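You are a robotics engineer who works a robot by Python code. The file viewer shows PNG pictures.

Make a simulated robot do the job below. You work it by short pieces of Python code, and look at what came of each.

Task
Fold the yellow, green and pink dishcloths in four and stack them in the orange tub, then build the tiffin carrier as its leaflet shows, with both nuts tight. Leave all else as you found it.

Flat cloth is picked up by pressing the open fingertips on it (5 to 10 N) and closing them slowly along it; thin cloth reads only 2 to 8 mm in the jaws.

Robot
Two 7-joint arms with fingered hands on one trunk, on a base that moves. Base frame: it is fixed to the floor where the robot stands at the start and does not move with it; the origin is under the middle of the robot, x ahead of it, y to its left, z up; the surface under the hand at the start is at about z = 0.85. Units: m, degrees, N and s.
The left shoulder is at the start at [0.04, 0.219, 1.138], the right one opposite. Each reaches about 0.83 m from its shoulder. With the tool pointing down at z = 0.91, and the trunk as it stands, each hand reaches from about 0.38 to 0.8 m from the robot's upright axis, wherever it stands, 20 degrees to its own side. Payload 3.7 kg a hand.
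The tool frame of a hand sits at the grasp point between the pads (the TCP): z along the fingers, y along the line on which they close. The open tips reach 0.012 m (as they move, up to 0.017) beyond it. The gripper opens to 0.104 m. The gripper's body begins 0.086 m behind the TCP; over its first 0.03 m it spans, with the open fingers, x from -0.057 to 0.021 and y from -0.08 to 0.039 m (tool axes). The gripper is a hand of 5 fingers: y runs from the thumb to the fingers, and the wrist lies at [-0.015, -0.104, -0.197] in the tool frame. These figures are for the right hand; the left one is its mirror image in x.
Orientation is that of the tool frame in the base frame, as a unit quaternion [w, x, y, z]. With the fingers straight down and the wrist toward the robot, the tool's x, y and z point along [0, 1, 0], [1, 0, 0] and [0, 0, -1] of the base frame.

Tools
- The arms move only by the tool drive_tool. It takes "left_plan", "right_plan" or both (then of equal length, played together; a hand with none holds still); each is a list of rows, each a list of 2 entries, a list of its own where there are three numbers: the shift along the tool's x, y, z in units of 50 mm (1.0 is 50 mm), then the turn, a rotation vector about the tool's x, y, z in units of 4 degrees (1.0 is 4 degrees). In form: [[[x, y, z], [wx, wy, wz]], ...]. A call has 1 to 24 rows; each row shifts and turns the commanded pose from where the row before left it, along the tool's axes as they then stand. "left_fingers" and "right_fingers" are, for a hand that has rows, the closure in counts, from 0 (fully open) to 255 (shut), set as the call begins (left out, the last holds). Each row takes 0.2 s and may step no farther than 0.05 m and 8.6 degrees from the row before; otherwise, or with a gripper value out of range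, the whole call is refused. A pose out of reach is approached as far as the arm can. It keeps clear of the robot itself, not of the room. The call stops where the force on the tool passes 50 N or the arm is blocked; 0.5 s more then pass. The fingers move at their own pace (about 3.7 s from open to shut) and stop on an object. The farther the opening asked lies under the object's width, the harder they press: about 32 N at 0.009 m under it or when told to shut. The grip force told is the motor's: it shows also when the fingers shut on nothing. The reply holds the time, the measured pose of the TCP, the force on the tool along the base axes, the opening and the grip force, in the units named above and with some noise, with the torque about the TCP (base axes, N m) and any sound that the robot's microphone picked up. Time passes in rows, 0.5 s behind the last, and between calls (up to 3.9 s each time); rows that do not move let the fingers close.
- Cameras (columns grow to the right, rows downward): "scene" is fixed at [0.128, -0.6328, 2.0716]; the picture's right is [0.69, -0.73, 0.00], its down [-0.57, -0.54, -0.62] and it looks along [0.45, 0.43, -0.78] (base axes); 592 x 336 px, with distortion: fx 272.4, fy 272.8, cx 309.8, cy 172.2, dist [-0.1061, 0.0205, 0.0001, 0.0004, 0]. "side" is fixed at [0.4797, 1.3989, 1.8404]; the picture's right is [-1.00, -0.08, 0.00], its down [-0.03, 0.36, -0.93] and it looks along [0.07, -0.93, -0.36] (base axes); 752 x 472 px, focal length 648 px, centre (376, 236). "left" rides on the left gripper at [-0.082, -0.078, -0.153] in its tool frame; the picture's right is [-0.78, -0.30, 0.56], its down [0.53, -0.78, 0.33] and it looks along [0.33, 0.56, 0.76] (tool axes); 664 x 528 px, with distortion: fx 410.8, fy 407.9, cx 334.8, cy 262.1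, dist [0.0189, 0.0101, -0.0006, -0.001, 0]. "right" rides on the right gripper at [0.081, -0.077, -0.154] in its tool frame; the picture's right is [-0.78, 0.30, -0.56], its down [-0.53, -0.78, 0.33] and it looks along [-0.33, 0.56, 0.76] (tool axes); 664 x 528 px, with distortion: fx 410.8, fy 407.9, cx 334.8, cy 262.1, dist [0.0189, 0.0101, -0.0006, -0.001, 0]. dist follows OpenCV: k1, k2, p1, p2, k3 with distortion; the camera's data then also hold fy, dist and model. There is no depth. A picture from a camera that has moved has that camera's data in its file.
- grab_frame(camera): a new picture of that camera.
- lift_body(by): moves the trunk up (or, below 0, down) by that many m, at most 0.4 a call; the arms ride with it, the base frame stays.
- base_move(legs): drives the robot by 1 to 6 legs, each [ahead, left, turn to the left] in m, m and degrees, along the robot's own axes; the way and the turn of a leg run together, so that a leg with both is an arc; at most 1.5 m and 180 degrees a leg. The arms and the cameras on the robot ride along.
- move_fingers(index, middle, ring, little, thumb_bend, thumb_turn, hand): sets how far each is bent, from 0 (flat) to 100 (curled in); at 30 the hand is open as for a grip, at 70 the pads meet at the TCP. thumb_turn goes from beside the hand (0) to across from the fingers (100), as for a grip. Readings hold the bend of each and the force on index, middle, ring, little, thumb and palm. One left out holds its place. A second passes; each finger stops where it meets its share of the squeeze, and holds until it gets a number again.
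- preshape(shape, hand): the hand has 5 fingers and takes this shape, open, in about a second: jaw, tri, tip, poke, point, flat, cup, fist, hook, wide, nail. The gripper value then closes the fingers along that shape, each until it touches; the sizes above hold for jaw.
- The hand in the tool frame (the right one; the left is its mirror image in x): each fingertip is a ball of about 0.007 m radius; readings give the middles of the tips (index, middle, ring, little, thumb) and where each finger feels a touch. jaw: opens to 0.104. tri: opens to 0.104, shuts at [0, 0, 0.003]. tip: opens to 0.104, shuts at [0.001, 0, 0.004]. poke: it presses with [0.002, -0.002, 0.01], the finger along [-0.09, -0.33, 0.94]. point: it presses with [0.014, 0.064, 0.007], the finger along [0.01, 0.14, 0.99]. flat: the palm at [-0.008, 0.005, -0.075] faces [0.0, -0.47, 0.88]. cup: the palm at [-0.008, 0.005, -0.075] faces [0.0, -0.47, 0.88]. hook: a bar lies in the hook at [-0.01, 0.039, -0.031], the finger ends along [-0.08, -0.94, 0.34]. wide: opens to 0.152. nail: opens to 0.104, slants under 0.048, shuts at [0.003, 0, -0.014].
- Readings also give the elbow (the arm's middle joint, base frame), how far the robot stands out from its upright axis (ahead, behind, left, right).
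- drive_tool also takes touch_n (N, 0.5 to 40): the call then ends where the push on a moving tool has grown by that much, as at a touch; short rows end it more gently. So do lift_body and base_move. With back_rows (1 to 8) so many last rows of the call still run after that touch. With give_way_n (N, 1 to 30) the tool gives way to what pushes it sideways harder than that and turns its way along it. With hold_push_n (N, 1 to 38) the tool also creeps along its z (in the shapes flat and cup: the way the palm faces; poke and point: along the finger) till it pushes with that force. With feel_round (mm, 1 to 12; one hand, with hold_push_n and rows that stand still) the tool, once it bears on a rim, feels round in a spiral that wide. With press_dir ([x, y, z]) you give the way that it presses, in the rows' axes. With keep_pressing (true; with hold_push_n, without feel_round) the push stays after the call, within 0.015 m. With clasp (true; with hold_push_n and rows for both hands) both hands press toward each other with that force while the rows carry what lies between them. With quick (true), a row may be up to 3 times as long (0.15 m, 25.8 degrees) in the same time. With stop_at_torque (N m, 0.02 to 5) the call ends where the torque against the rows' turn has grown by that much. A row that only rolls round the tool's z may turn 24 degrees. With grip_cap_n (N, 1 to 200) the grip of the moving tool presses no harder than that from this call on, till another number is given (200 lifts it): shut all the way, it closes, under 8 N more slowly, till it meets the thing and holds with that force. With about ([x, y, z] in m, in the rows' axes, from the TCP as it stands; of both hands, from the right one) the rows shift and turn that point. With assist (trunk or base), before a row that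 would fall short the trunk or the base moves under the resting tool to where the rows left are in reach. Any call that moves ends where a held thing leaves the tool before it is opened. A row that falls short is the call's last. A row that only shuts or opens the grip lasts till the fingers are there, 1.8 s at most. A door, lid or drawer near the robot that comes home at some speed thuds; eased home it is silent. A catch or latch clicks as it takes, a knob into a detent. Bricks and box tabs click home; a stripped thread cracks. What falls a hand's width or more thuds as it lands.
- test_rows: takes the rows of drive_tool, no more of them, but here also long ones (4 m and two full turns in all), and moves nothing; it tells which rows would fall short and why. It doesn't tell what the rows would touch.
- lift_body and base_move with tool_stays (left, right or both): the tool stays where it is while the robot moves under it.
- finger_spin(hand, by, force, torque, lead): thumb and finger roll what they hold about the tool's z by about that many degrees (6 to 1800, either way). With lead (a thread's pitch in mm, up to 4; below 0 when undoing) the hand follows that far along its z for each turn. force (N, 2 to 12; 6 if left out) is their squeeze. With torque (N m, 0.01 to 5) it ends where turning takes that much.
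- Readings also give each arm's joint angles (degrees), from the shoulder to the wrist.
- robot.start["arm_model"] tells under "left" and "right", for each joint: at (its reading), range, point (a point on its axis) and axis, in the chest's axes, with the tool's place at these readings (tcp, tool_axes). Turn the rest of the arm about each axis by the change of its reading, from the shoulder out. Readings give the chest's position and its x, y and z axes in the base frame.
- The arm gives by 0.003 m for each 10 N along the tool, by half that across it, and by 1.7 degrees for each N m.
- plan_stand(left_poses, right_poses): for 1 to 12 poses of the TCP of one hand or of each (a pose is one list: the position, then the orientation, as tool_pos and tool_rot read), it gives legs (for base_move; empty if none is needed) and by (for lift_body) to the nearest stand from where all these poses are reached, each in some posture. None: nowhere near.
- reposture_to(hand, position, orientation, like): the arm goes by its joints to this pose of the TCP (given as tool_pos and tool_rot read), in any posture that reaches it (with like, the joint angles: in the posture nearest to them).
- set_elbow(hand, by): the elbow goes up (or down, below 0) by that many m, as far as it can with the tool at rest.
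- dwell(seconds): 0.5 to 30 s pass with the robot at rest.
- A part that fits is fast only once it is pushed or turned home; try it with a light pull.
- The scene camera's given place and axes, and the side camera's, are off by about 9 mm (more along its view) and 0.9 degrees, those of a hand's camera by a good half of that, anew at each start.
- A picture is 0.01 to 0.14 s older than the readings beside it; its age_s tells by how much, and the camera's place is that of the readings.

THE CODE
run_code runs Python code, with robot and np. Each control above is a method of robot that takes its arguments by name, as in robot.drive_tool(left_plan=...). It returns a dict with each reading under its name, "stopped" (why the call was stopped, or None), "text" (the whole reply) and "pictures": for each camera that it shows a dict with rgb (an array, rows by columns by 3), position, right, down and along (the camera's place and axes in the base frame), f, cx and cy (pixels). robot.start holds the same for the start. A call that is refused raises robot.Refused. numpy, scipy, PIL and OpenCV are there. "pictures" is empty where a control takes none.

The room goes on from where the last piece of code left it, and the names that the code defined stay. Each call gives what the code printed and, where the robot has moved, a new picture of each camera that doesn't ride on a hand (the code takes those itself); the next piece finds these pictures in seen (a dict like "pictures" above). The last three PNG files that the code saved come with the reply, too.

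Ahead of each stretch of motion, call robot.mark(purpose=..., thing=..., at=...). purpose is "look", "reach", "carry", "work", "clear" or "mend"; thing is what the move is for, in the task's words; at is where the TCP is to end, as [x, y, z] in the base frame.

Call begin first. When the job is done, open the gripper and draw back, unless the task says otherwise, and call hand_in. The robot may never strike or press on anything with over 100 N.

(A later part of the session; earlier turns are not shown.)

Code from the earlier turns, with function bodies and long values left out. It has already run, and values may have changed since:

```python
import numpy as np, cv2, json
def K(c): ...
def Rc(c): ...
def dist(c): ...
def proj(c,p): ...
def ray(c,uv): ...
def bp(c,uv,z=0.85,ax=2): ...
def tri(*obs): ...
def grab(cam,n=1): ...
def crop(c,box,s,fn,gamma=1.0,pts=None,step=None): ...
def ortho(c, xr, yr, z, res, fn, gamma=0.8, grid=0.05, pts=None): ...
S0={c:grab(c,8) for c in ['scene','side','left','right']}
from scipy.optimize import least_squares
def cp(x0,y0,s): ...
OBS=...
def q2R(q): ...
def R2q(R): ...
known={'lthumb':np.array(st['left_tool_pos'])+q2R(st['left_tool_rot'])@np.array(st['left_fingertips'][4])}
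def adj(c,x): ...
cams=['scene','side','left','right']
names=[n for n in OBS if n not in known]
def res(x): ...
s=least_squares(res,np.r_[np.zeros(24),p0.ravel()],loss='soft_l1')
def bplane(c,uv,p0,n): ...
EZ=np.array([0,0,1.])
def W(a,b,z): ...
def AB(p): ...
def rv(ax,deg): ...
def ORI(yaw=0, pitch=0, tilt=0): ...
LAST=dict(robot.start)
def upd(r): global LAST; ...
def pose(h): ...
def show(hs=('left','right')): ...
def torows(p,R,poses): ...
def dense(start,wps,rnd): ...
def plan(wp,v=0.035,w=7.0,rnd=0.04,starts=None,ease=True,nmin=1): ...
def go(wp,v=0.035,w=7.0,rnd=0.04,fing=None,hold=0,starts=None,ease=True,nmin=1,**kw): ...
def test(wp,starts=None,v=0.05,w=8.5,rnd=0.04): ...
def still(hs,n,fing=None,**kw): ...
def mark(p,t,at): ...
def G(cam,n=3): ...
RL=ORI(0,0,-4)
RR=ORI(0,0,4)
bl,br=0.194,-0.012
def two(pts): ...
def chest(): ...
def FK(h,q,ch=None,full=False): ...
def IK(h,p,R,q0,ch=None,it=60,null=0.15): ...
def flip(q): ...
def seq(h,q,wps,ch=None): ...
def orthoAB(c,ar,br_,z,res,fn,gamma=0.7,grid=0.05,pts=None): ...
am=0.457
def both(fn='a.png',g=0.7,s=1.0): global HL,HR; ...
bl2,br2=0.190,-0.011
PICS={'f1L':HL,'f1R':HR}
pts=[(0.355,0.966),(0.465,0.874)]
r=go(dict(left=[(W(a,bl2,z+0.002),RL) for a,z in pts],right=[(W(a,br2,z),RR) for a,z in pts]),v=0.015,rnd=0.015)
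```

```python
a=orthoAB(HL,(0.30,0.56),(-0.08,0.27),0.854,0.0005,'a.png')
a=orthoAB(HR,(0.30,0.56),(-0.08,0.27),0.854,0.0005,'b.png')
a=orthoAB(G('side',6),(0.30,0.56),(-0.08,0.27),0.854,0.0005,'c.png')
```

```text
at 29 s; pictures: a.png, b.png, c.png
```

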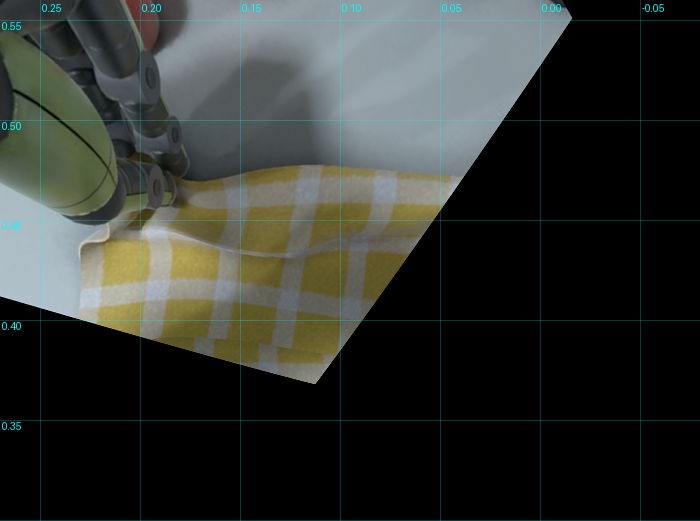

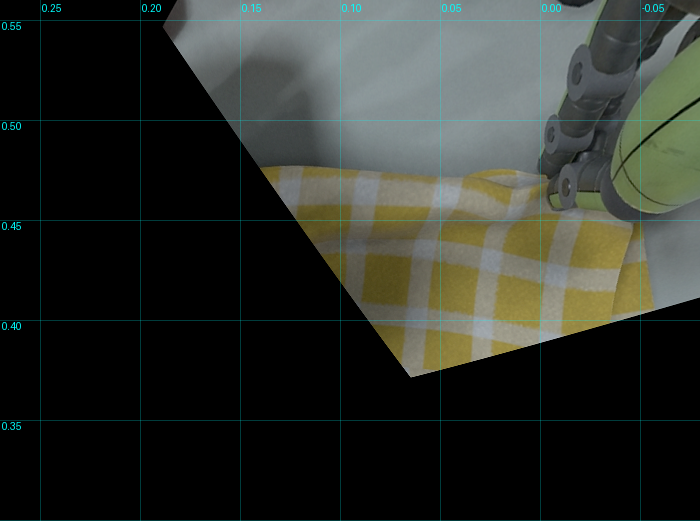

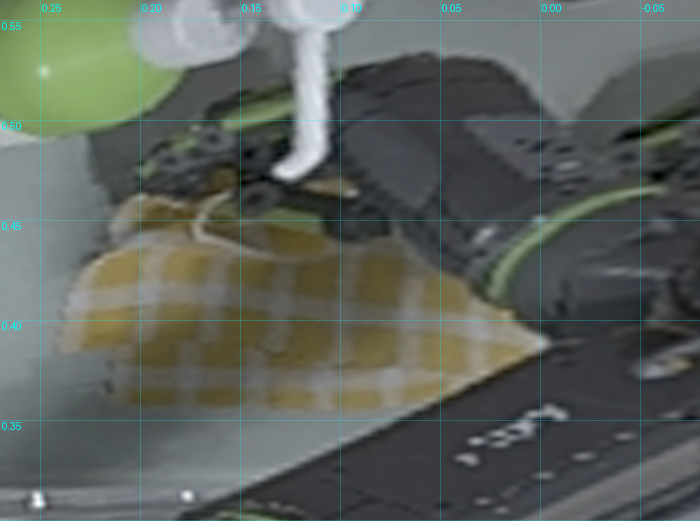

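```python
mark('clear','yellow dishcloth',W(0.43,0.0,1.02))
r=still(['left','right'],4,fing=dict(left=175,right=175))
r=go(dict(left=[(W(0.475,bl2,0.92),RL),(W(0.42,0.215,1.06),ORI(-5,0,-4))],right=[(W(0.475,br2,0.92),RR),(W(0.41,-0.005,1.04),ORI(10,0,4))]),v=0.03); show()
both()
a=orthoAB(HL,(0.30,0.56),(-0.08,0.27),0.854,0.0005,None,grid=0)
b=orthoAB(HR,(0.30,0.56),(-0.08,0.27),0.854,0.0005,'b.png')
a=orthoAB(HL,(0.30,0.56),(-0.08,0.27),0.854,0.0005,'c.png')
```

```text
t 33.1 stopped: None base [-0.0034, 0.0034, 0.0] chest z 1.1362
  left xyz [0.4494 0.1451 1.0598] abz [0.42   0.2158 1.0598] F [0.3, -0.1, -0.4] T [0.0, 0.01, -0.01] open 0.0344 grip 0.1 ff [0.0, 0.0, 0.1, 0.1, 0.1, 0.1] 
     q [81.1, 47.1, -53.6, 121.4, 70.5, -94.3, 53.3] elbow [0.267, 0.44, 1.1131]
  right xyz [ 0.4048 -0.0721  1.0411] abz [ 0.4111 -0.0057  1.0411] F [0.2, 0.0, 0.0] T [0.0, 0.02, -0.01] open 0.0329 grip 0.1 ff [0.0, 0.0, 0.1, 0.1, 0.0, 0.0] 
     q [118.3, 37.1, -97.4, 128.7, 76.4, -80.8, 94.7] elbow [0.2739, -0.395, 1.2597]
at 33 s; pictures: scene, side, a.png, b.png, c.png
```

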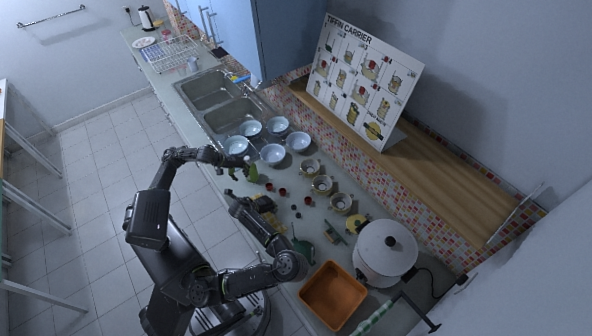

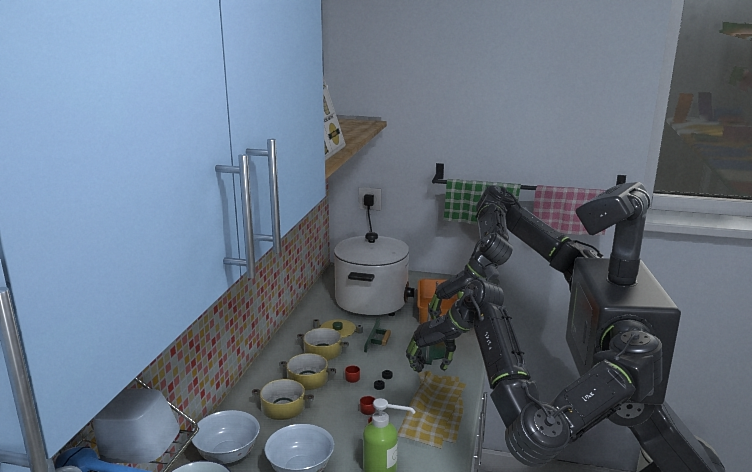

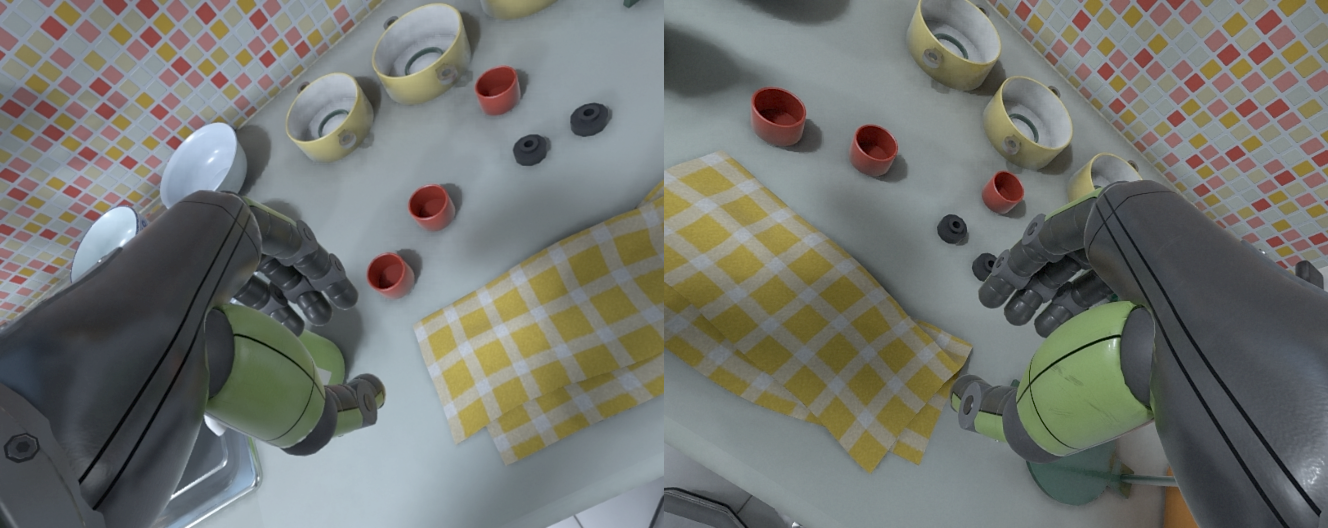

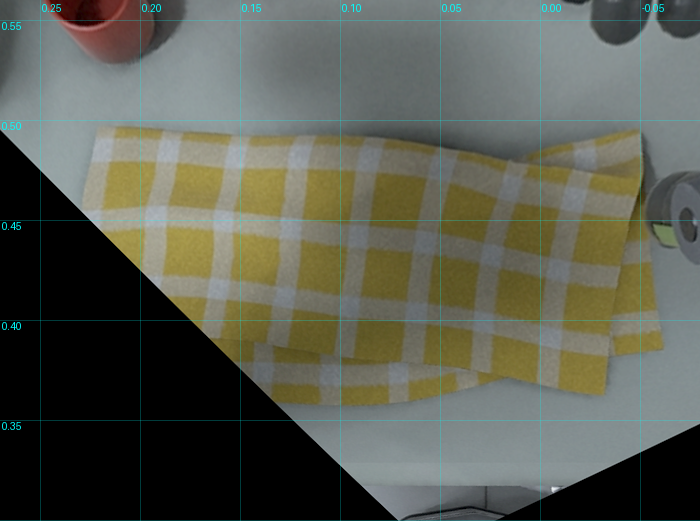

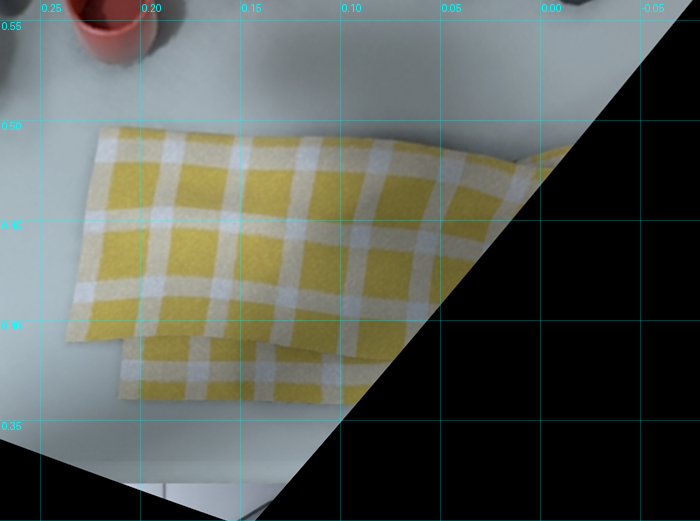

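```python
def tips(h):
    p,R=pose(h); return p+np.array(LAST[h+'_fingertips'])@R.T
def circ3(c,r,n=EZ,N=40):
    n=np.array(n,float)/np.linalg.norm(n); u=np.cross(n,[0.3,0.9,0.1]);u/=np.linalg.norm(u);v=np.cross(n,u); t=np.linspace(0,2*np.pi,N,endpoint=False)
    return np.array(c)+r*(np.outer(np.cos(t),u)+np.outer(np.sin(t),v))
def balls(h,c): return np.vstack([circ3(t,0.007,t-c['position'],24) for t in tips(h)[[0,1,2,4]]])
crop(HL,(230,240,420,450),5,'a.png',0.6,balls('left',HL))
crop(HR,(250,240,440,450),5,'b.png',0.6,balls('right',HR))
print(LAST['left_fingertips'],LAST['right_fingertips'])
```

```text
[[-0.0063, 0.0236, 0.0044], [0.0111, 0.0234, 0.0035], [0.0267, 0.0227, 0.0006], [0.0424, 0.0253, -0.0122], [-0.0003, -0.0244, 0.0039]] [[0.0052, 0.0233, 0.0042], [-0.0103, 0.0224, 0.0045], [-0.0277, 0.0239, 0.0001], [-0.0421, 0.0256, -0.0125], [0.0001, -0.0244, 0.0029]]
at 33 s; pictures: a.png, b.png
```

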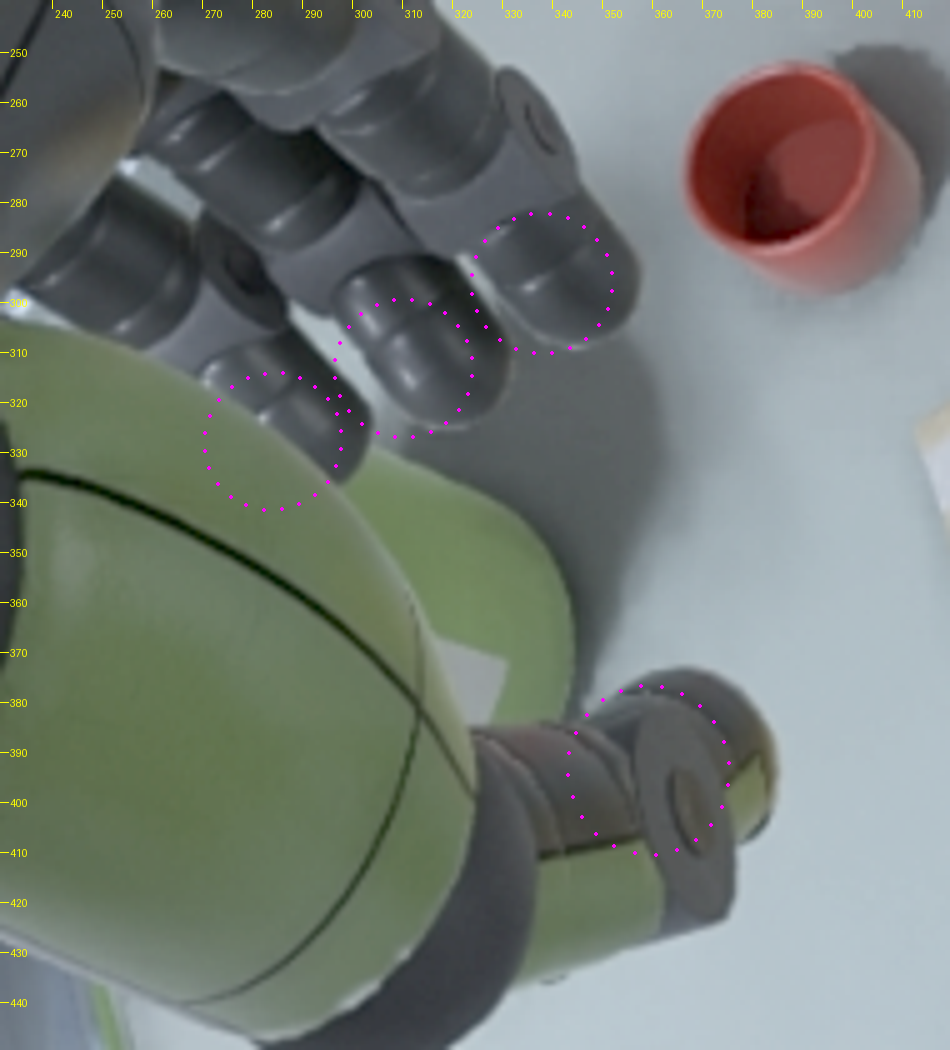

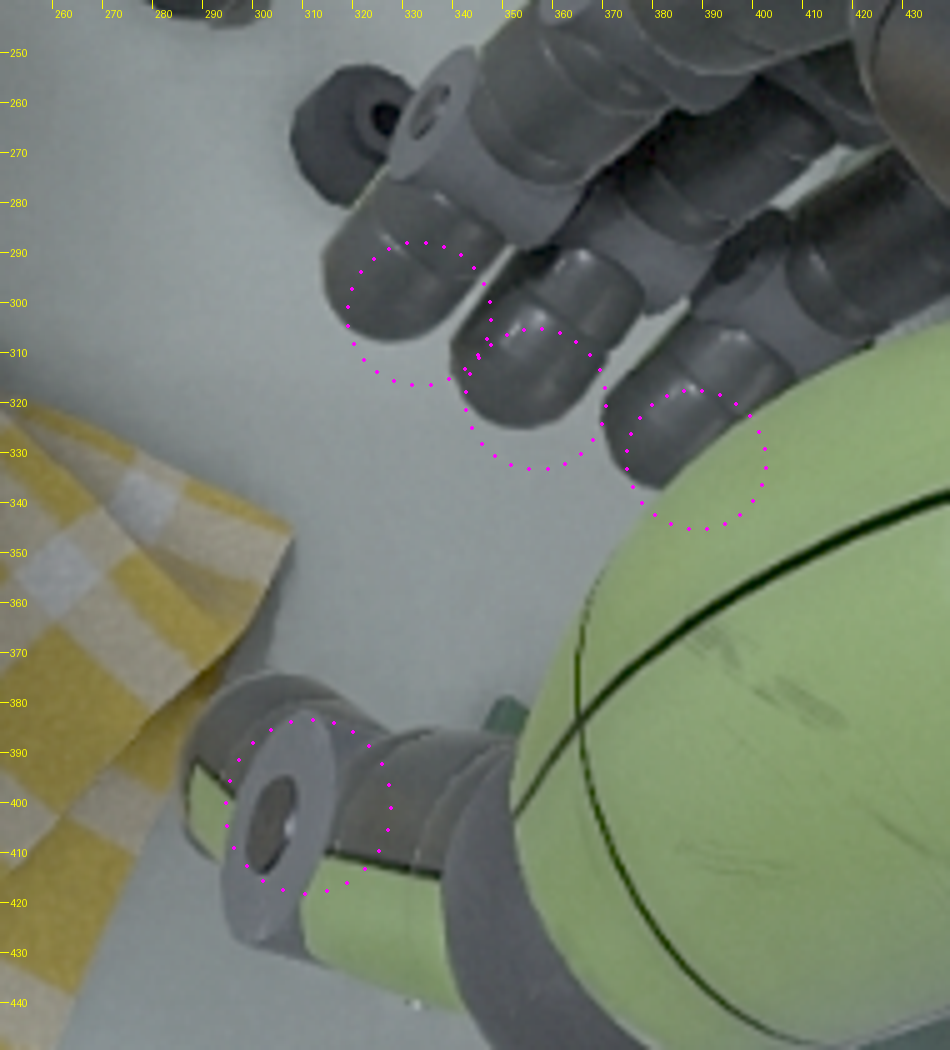

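```python
RAW={'L':grab('left',4),'R':grab('right',4)}
TIPOBS={'left':(RAW['L'],tips('left')[[0,1,2,4]],np.array([(343.5,294.8),(317.5,310.5),(290,324),(368,390.5)])),
        'right':(RAW['R'],tips('right')[[0,1,2,4]],np.array([(328,293.5),(353.7,311),(383.5,324),(303,392)]))}
def res2(x):
    C={c:adj(S0[c],x[6*i:6*i+6]) for i,c in enumerate(cams)}
    C['left']=adj(C['left'],x[24:30]); C['right']=adj(C['right'],x[30:36])
    Pn=dict(zip(names,x[36:].reshape(-1,3))); Pn.update(known); r=[]
    for n,o in OBS.items():
        for c,uv in o.items(): r+=list((proj(C[c],Pn[n])[0]-uv)/({'scene':0.4,'side':0.5}.get(c,0.8) if n not in known else 1.5))
    for i,c in enumerate(cams):
        k=1 if i<2 else 0.55
        r+=list(x[6*i:6*i+3]/(0.006*k))+list(x[6*i+3:6*i+6]/np.radians(0.6*k))
    for j in (24,30): r+=list(x[j:j+3]/0.002)+list(x[j+3:j+6]/np.radians(0.2))
    for i,h in ((2,'left'),(3,'right')):
        c,T,uv=TIPOBS[h]; r+=list((proj(adj(c,x[6*i:6*i+6]),T)-uv).ravel()/1.5)
    r.append((Pn['yNL'][2]-0.852)/0.004)
    for a,b in [('Af','An'),('Bf','Bn'),('Cf','Cn'),('Lf','Ln'),('c1','c2'),('c2','c3'),('tabLn','tabRn'),('tabLf','tabRf'),('tabLn','tabLf')]: r.append((Pn[a][2]-Pn[b][2])/0.0007)
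    return np.array(r)
s2=least_squares(res2,np.r_[s.x[:24],np.zeros(12),s.x[24:]],loss='soft_l1'); print(s2.cost)
DX={c:s2.x[6*i:6*i+6] for i,c in enumerate(cams)}
for c in cams: print(c,DX[c][:3],np.degrees(DX[c][3:]))
print(s2.x[24:36])
PT=dict(zip(names,s2.x[36:].reshape(-1,3)))
for n in names: print(n,PT[n],AB(PT[n]))
C0={c:adj(S0[c],DX[c]) for c in cams}
HL=adj(RAW['L'],DX['left']);HR=adj(RAW['R'],DX['right'])
orthoAB(HL,(0.32,0.52),(0.08,0.28),0.854,0.00025,'a.png',grid=0.02)
orthoAB(HR,(0.32,0.52),(-0.1,0.1),0.851,0.00025,'b.png',grid=0.02);
```

```text
18.758712799802606
scene [-0.0018  0.0008 -0.0112] [ 0.3972  0.5826 -0.2925]
side [-0.0005 -0.0017  0.0033] [ 0.1485 -0.1229  0.2045]
left [-0.0068 -0.0018 -0.0018] [ 0.0414 -0.0077  0.174 ]
right [0.0034 0.0005 0.0011] [-0.1211 -0.0344 -0.0792]
[ 0.001  -0.0011 -0.0007 -0.     -0.0011  0.0013 -0.001  -0.0027 -0.0004 -0.0022  0.0005 -0.0011]
Af [0.8869 0.0394 0.8875] [0.8689 0.1822 0.8875]
An [0.7473 0.0529 0.8875] [0.729  0.1729 0.8875]
Bf [ 0.8469 -0.0945  0.887 ] [0.851  0.0436 0.887 ]
Bn [ 0.7092 -0.0722  0.887 ] [0.7115 0.0433 0.887 ]
Cf [ 0.8284 -0.2461  0.886 ] [ 0.8572 -0.109   0.886 ]
Cn [ 0.6927 -0.2115  0.886 ] [ 0.7178 -0.0968  0.886 ]
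Lf [ 0.8024 -0.3708  0.87  ] [ 0.8518 -0.2362  0.87  ]
Ln [ 0.665  -0.3486  0.87  ] [ 0.7126 -0.2366  0.87  ]
Lk [ 0.7335 -0.359   0.8659] [ 0.7818 -0.2358  0.8659]
c3 [ 0.657  -0.0916  0.8801] [0.6632 0.0158 0.8801]
c2 [0.6023 0.0443 0.8801] [0.5872 0.1411 0.8801]
c1 [0.5751 0.1213 0.8801] [0.548  0.2127 0.8801]
yNL [0.363  0.1738 0.8483] [0.3302 0.2302 0.8483]
yFR [ 0.5611 -0.1391  0.8684] [ 0.5762 -0.0466  0.8684]
tabLn [ 0.4453 -0.1792  0.8523] [ 0.4684 -0.1049  0.8523]
tabLf [ 0.4701 -0.1829  0.8522] [ 0.4935 -0.1046  0.8522]
tabRf [ 0.4464 -0.3469  0.8523] [ 0.4966 -0.2702  0.8523]
tabRn [ 0.4192 -0.3428  0.8524] [ 0.4691 -0.2706  0.8524]
rail0 [ 0.4502 -0.6862  1.2371] [ 0.5552 -0.6044  1.2371]
mount [ 0.43   -0.8143  1.2356] [ 0.5559 -0.7341  1.2356]
g0 [ 0.4054 -0.6772  1.2469] [ 0.5095 -0.6028  1.2469]
cook [ 0.6453 -0.5549  1.0891] [ 0.7265 -0.4433  1.0891]
at 33 s; pictures: a.png, b.png
```

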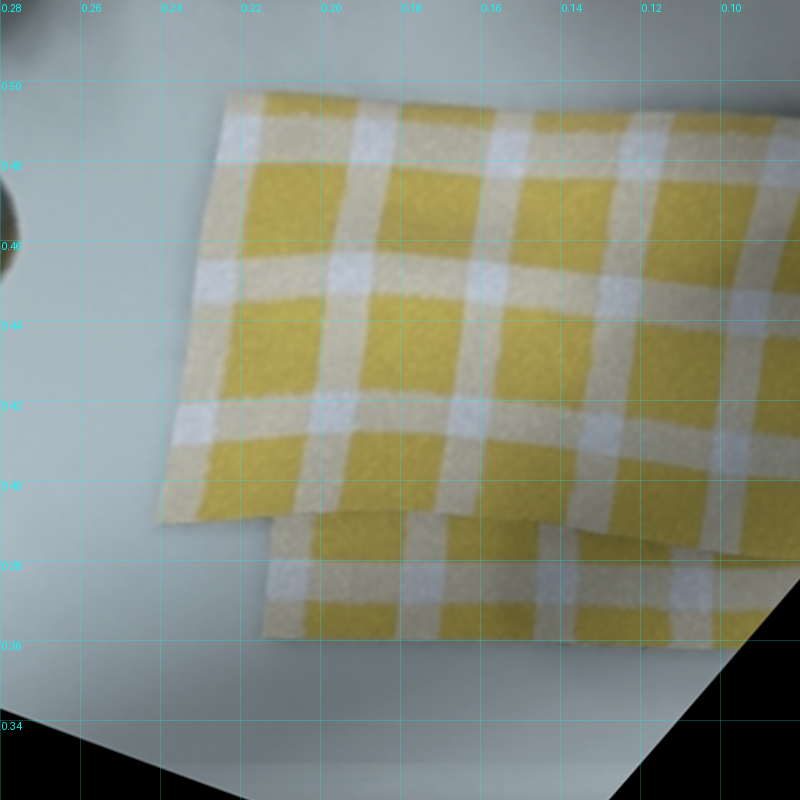

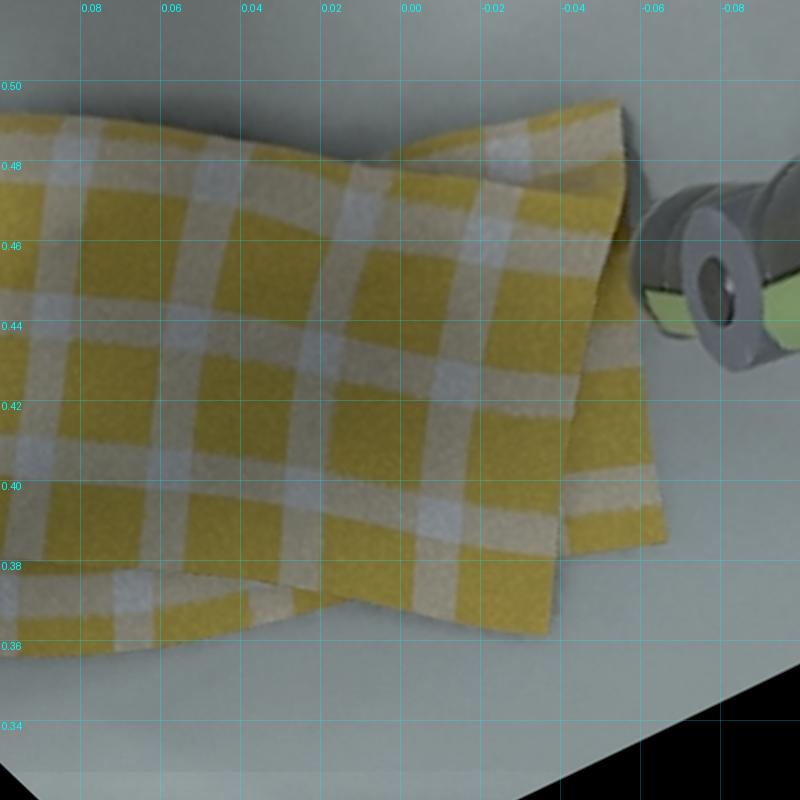

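```python
ZS={'left':0.8605,'right':0.856}
IDX={'left':np.array([-0.006,0.0236,0.0042]),'right':np.array([0.006,0.0233,0.0042])}
def at_tip(h,a,b,dz,R): return (W(a,b,ZS[h]+dz)-R@IDX[h],R)
Rl=ORI(0,-12,6); Rr=ORI(0,-12,-6)
app=dict(left=[at_tip('left',0.398,0.231,0.06,Rl),at_tip('left',0.398,0.231,0.005,Rl)],right=[at_tip('right',0.369,-0.029,0.06,Rr),at_tip('right',0.369,-0.029,0.005,Rr)])
drag=dict(left=[at_tip('left',0.369,0.219,0.0,Rl)],right=[at_tip('right',0.372,-0.044,0.0,Rr)])
t=test({h:app[h]+drag[h] for h in app})
def short(r): return [l for l in r['text'].split('\n') if 'short' in l or 'out of reach' in l]
if not short(t):
    mark('mend','yellow dishcloth',drag['right'][0][0])
    r=go(app); show()
    r=still(['left','right'],4,hold_push_n=4); show()
    both()
```

```text
every row is in reach
left fingertips at the last pose, as now bent (base frame): [[0.398, 0.157, 0.861], [0.401, 0.173, 0.863], [0.404, 0.189, 0.867], [0.413, 0.202, 0.881], [0.353, 0.17, 0.873]]
right fingertips at the last pose, as now bent (base frame): [[0.359, -0.103, 0.855], [0.356, -0.12, 0.857], [0.356, -0.136, 0.862], [0.359, -0.15, 0.875], [0.313, -0.102, 0.867]]
t 35.0 stopped: None base [-0.0034, 0.0034, 0.0] chest z 1.1362
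  left xyz [0.4078 0.1735 0.875 ] abz [0.3744 0.2371 0.875 ] F [0.0, 0.2, 0.1] T [-0.04, -0.01, -0.01] open 0.0342 grip 0.1 ff [0.0, 0.0, 0.0, 0.0, 0.1, 0.0] 
     q [63.7, 49.4, -69.3, 126.3, 52.1, -92.4, 57.7] elbow [0.2411, 0.448, 1.0457]
  right xyz [ 0.3364 -0.0903  0.8699] abz [ 0.3466 -0.0347  0.8699] F [0.3, 0.1, -0.1] T [-0.01, 0.04, -0.01] open 0.0329 grip 0.0 ff [0.1, 0.0, 0.0, 0.0, 0.1, 0.0] 
     q [102.6, 26.4, -114.1, 133.1, 64.9, -84.8, 116.2] elbow [0.327, -0.3441, 1.1919]
t 36.2 stopped: None base [-0.0034, 0.0034, 0.0] chest z 1.1365
  left xyz [0.4069 0.1737 0.8702] abz [0.3735 0.2372 0.8702] F [0.5, -0.1, 1.7] T [-0.05, -0.05, -0.01] open 0.0344 grip 0.0 ff [0.0, 0.1, 0.0, 0.1, 0.0, 0.0] 
     q [63.0, 49.6, -69.6, 126.4, 51.2, -91.7, 57.8] elbow [0.2389, 0.449, 1.0431]
  right xyz [ 0.3358 -0.0905  0.8658] abz [ 0.346  -0.035   0.8658] F [1.3, -0.7, 5.7] T [0.02, -0.1, -0.03] open 0.0325 grip 0.1 ff [0.0, 0.1, 0.0, 0.0, 0.1, 0.1] 
     q [101.9, 26.3, -114.5, 133.2, 63.8, -84.9, 116.8] elbow [0.3282, -0.3431, 1.189]
at 36 s; pictures: scene, side, a.png
```

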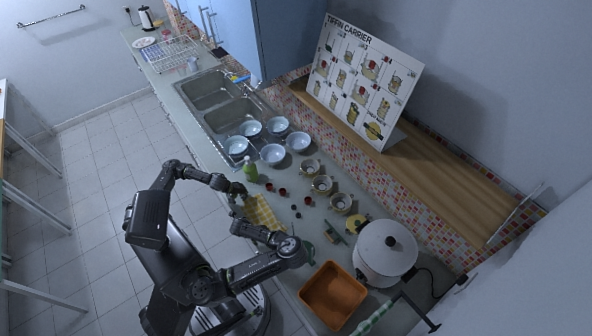

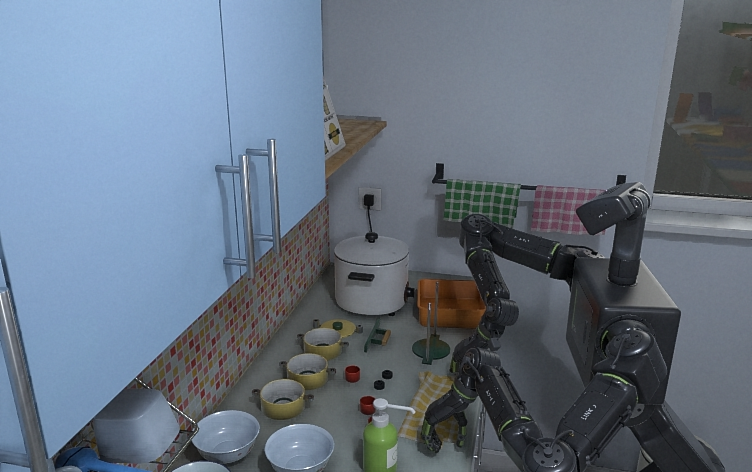

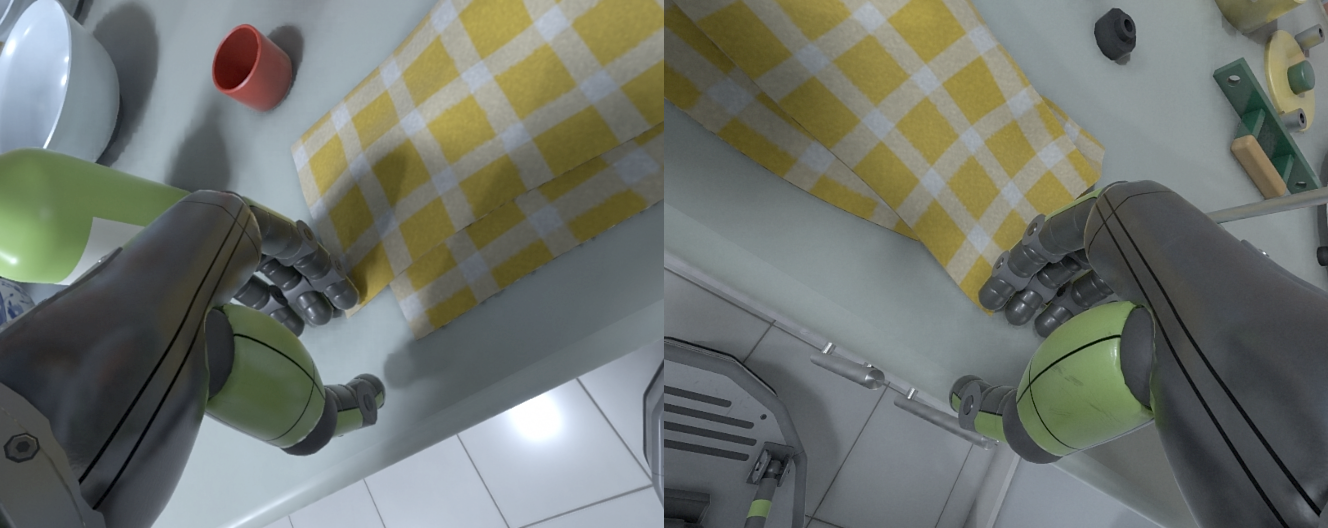

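```python
def rel(h,da=0,db=0,dz=0,R=None):
    p,R_=pose(h); return (p+W(da,db,dz),R_ if R is None else R)
r=go(dict(left=[rel('left',-0.030,-0.012,-0.0007)],right=[rel('right',0.003,-0.015)]),v=0.006,hold_push_n=4); show()
both('a.png')
r=go(dict(left=[rel('left',0,0,0.015),rel('left',0,0.0,0.04),rel('left',0.02,0.0,0.10)],right=[rel('right',0.001,-0.006,0),rel('right',0.002,-0.013,0),rel('right',0.01,-0.013,0.05)]),v=0.012,rnd=0.0); show()
mark('reach','yellow dishcloth',W(0.425,0.19,0.866))
r=go(dict(left=[(W(0.41,0.26,1.08),ORI(0,0,0))],right=[(W(0.40,-0.02,1.03),ORI(15,0,0))]),v=0.035); show()
both('b.png')
orthoAB(HR,(0.30,0.56),(-0.1,0.27),0.852,0.0005,'c.png');
```

```text
t 38.1 stopped: None base [-0.0034, 0.0034, 0.0] chest z 1.1364
  left xyz [0.3754 0.167  0.87  ] abz [0.3435 0.2255 0.87  ] F [0.7, 0.2, 2.7] T [-0.02, -0.02, 0.0] open 0.034 grip 0.2 ff [0.1, 0.0, 0.0, 0.0, 0.1, 0.0] 
     q [61.6, 50.0, -69.9, 132.7, 50.0, -94.8, 62.5] elbow [0.235, 0.45, 1.039]
  right xyz [ 0.3359 -0.1047  0.8666] abz [ 0.3484 -0.049   0.8666] F [-0.1, 0.9, 3.4] T [-0.02, -0.05, -0.01] open 0.0321 grip 0.1 ff [0.1, 0.0, 0.0, 0.0, 0.0, 0.0] 
     q [102.4, 29.6, -115.3, 134.7, 62.8, -84.2, 115.1] elbow [0.32, -0.36, 1.1898]
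t 41.2 stopped: None base [-0.0034, 0.0034, 0.0] chest z 1.1372
  left xyz [0.3952 0.1635 0.9691] abz [0.3636 0.2252 0.9691] F [0.1, -0.3, -0.4] T [0.01, 0.0, 0.0] open 0.0338 grip 0.0 ff [0.0, 0.0, 0.0, 0.0, 0.0, 0.0] 
     q [77.5, 47.2, -65.1, 128.7, 67.4, -102.1, 61.1] elbow [0.265, 0.4391, 1.0969]
  right xyz [ 0.3437 -0.1202  0.9139] abz [ 0.3586 -0.0631  0.9139] F [0.0, 0.0, -0.1] T [0.01, 0.0, -0.01] open 0.0327 grip 0.0 ff [0.1, 0.0, 0.1, 0.0, 0.1, 0.0] 
     q [108.7, 34.8, -110.8, 135.7, 71.3, -85.3, 108.4] elbow [0.2989, -0.385, 1.2181]
t 42.8 stopped: None base [-0.0034, 0.0034, 0.0] chest z 1.1371
  left xyz [0.448  0.1905 1.0802] abz [0.4113 0.2604 1.0802] F [0.1, 0.0, -0.2] T [-0.01, 0.0, 0.01] open 0.0338 grip 0.2 ff [0.0, 0.1, 0.1, 0.1, 0.1, 0.0] 
     q [85.4, 51.6, -54.0, 121.0, 72.4, -98.4, 52.2] elbow [0.2501, 0.458, 1.132]
  right xyz [ 0.3921 -0.0849  1.0302] abz [ 0.4007 -0.0204  1.0302] F [0.0, 0.2, -0.2] T [-0.03, -0.02, -0.02] open 0.0327 grip 0.0 ff [0.0, 0.1, 0.0, 0.1, 0.0, 0.1] 
     q [119.4, 38.6, -99.7, 132.0, 75.9, -79.9, 90.4] elbow [0.2679, -0.4018, 1.2629]
at 43 s; pictures: scene, side, a.png, b.png, c.png
```

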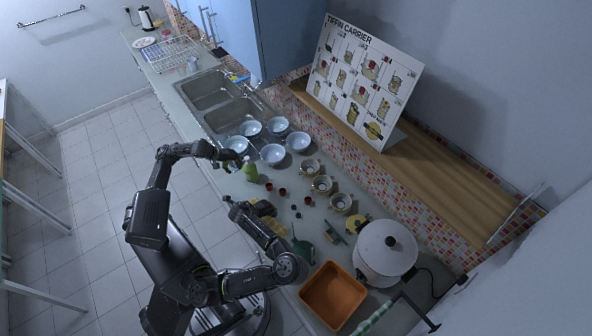

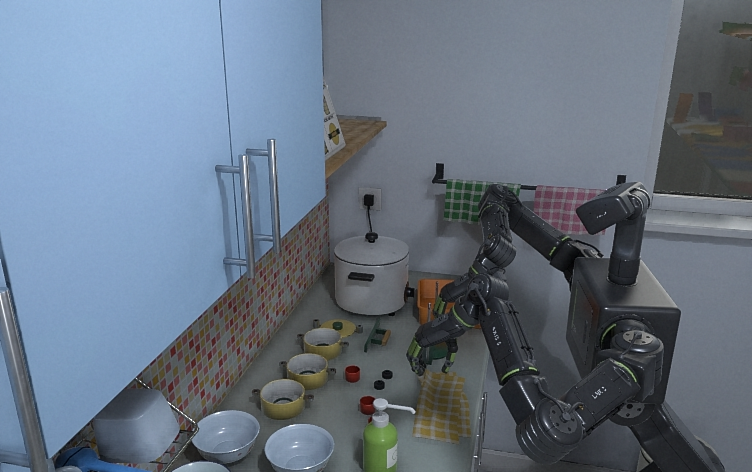

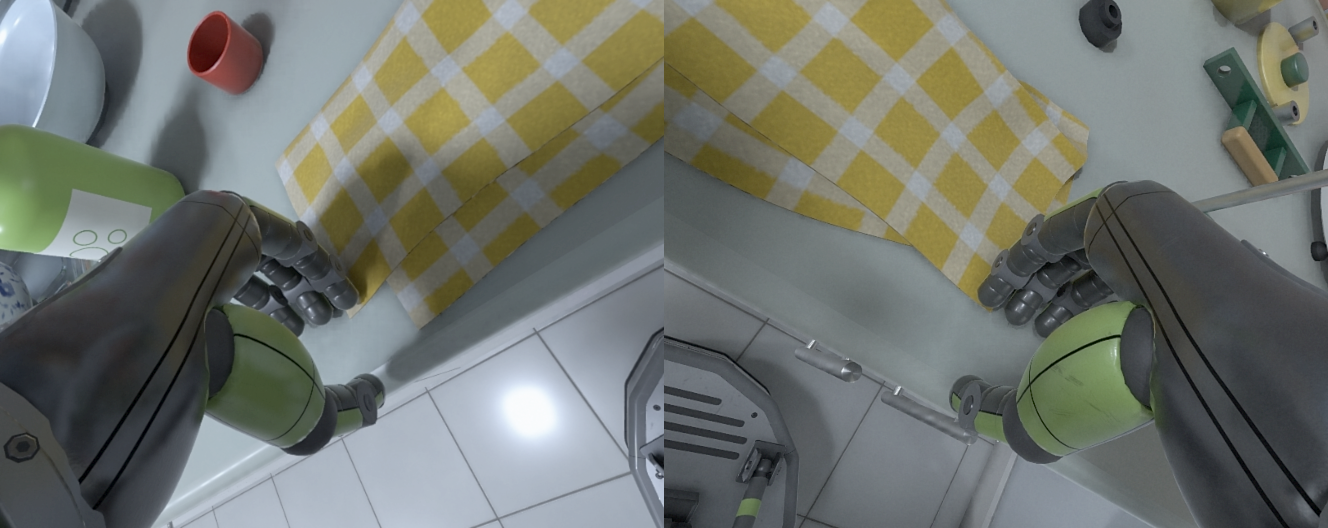

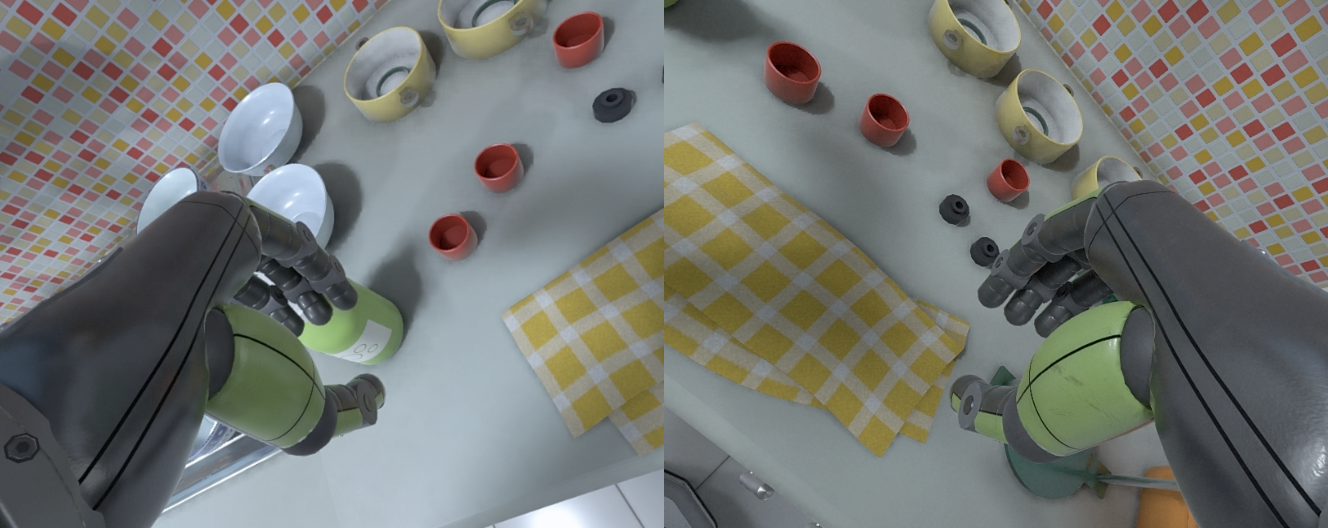

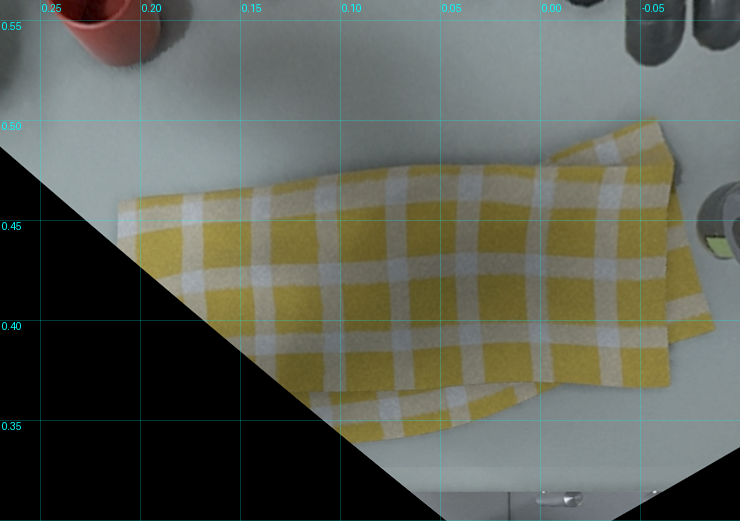

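```python
orthoAB(HL,(0.30,0.58),(0.1,0.40),0.854,0.0003,'a.png',grid=0.02)
orthoAB(HR,(0.32,0.52),(-0.12,0.08),0.851,0.00025,'b.png',grid=0.02)
f1=PICS['f1L']; crop(f1,(0,100,300,330),3.5,'c.png',0.7)
print(AB(bp(f1,[(101,262)],1.005)), AB(bp(f1,[(103,210)],1.012)))
```

```text
[[0.4764 0.3497 1.005 ]] [[0.5182 0.3385 1.012 ]]
at 43 s; pictures: a.png, b.png, c.png
```

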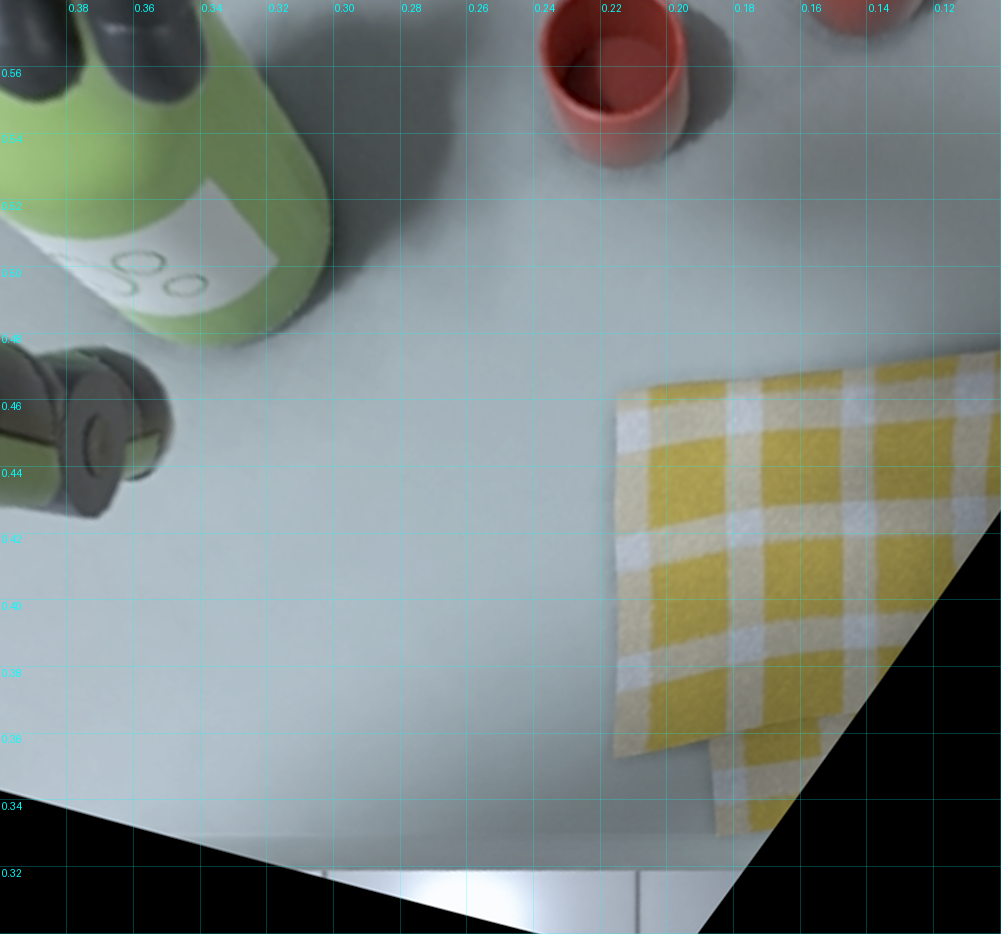

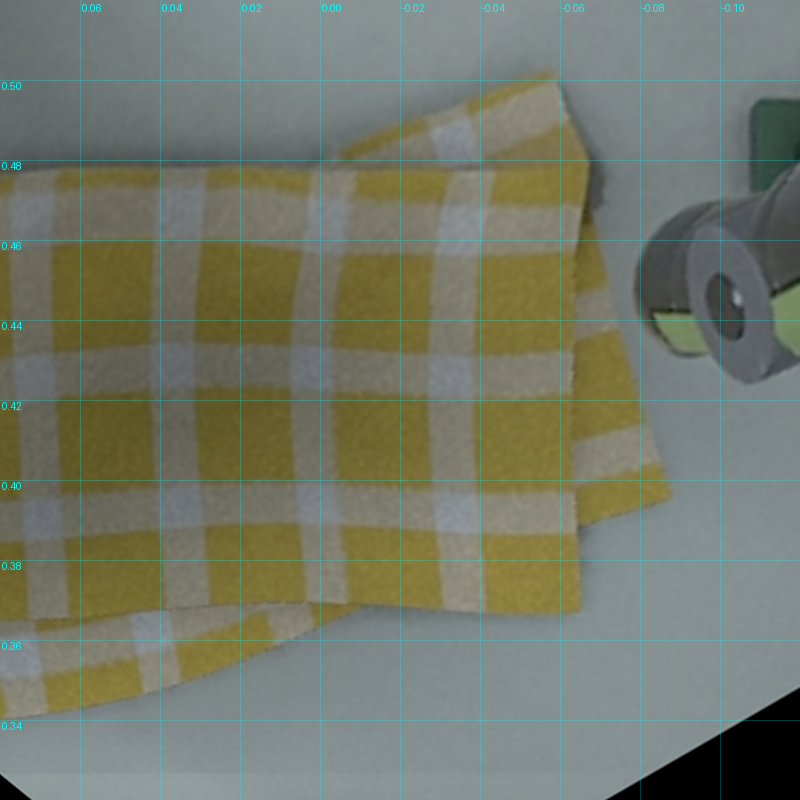

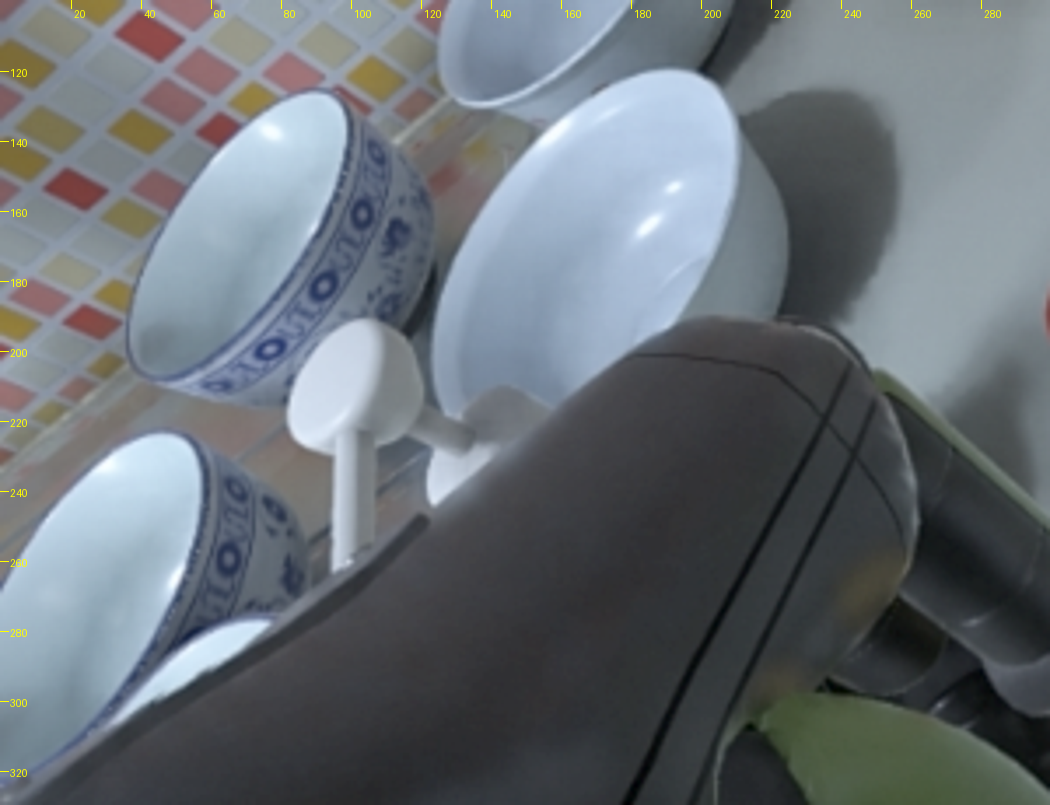

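```python
Rl=ORI(0,1,5); Rr=ORI(0,1,-5)
app=dict(left=[(W(0.37,0.215,0.95),Rl),at_tip('left',0.383,0.204,0.005,Rl)],right=[(W(0.36,-0.058,0.94),Rr),at_tip('right',0.378,-0.055,0.005,Rr)])
t=test(app)
if not short(t):
    mark('mend','yellow dishcloth',app['right'][-1][0])
    r=go(app); show()
    r=still(['left','right'],6,hold_push_n=6); show()
    both('a.png')
    r=still(['left','right'],8,fing=dict(left=255,right=255),hold_push_n=6); show()
    both('b.png')
```

```text
every row is in reach
left fingertips at the last pose, as now bent (base frame): [[0.409, 0.14, 0.865], [0.412, 0.157, 0.867], [0.414, 0.172, 0.871], [0.419, 0.186, 0.886], [0.363, 0.153, 0.866]]
right fingertips at the last pose, as now bent (base frame): [[0.364, -0.116, 0.861], [0.361, -0.133, 0.863], [0.36, -0.148, 0.868], [0.359, -0.162, 0.881], [0.317, -0.114, 0.862]]
t 44.8 stopped: None base [-0.0034, 0.0034, 0.0] chest z 1.1376
  left xyz [0.3866 0.149  0.8694] abz [0.3574 0.2095 0.8694] F [0.2, -0.1, 0.1] T [0.01, 0.03, 0.0] open 0.0338 grip 0.1 ff [0.0, 0.1, 0.0, 0.1, 0.0, 0.1] 
     q [60.6, 50.3, -76.2, 138.3, 33.1, -90.9, 70.8] elbow [0.232, 0.4511, 1.0361]
  right xyz [ 0.3402 -0.1179  0.8649] abz [ 0.3548 -0.0614  0.8649] F [0.2, 0.2, -0.1] T [-0.04, 0.01, -0.02] open 0.0327 grip 0.0 ff [0.0, 0.1, 0.0, 0.0, 0.0, 0.0] 
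     q [101.1, 26.8, -121.2, 141.7, 47.0, -93.4, 128.3] elbow [0.327, -0.3469, 1.184]
t 46.5 stopped: None base [-0.0034, 0.0034, 0.0] chest z 1.1376
  left xyz [0.3874 0.1497 0.8646] abz [0.3581 0.2103 0.8646] F [-0.4, 0.3, 8.5] T [0.01, 0.12, 0.02] open 0.0315 grip 0.1 ff [0.1, 0.0, 0.0, 0.1, 5.3, 0.0] 
     q [59.8, 50.4, -76.5, 137.7, 31.9, -90.0, 70.7] elbow [0.23, 0.4508, 1.033]
  right xyz [ 0.3408 -0.1173  0.8609] abz [ 0.3553 -0.0607  0.8609] F [0.1, 0.6, 6.0] T [0.01, -0.07, 0.0] open 0.0312 grip 0.1 ff [3.3, 0.1, 0.0, 0.0, 0.9, 0.0] 
     q [100.4, 26.8, -121.6, 141.2, 46.0, -93.3, 128.4] elbow [0.3279, -0.3471, 1.1801]
t 49.8 stopped: None base [-0.0034, 0.0034, 0.0] chest z 1.1376
  left xyz [0.3869 0.1506 0.8639] abz [0.3575 0.2111 0.8639] F [0.3, -0.2, 4.2] T [0.01, 0.0, 0.02] open 0.0 grip 31.5 ff [0.0, 0.1, 0.1, 0.1, 0.0, 0.0] 
     q [59.7, 50.6, -76.5, 137.7, 31.8, -89.9, 70.6] elbow [0.229, 0.4522, 1.033]
  right xyz [ 0.3367 -0.1169  0.8604] abz [ 0.3512 -0.061   0.8604] F [-6.5, 1.7, 6.2] T [0.02, 0.22, -0.03] open 0.0013 grip 4.6 ff [0.0, 0.0, 0.1, 0.0, 9.5, 0.0] 
     q [100.3, 26.8, -121.4, 141.4, 46.5, -93.0, 128.2] elbow [0.3279, -0.3471, 1.1801]
at 52 s; pictures: scene, side, a.png, b.png
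```

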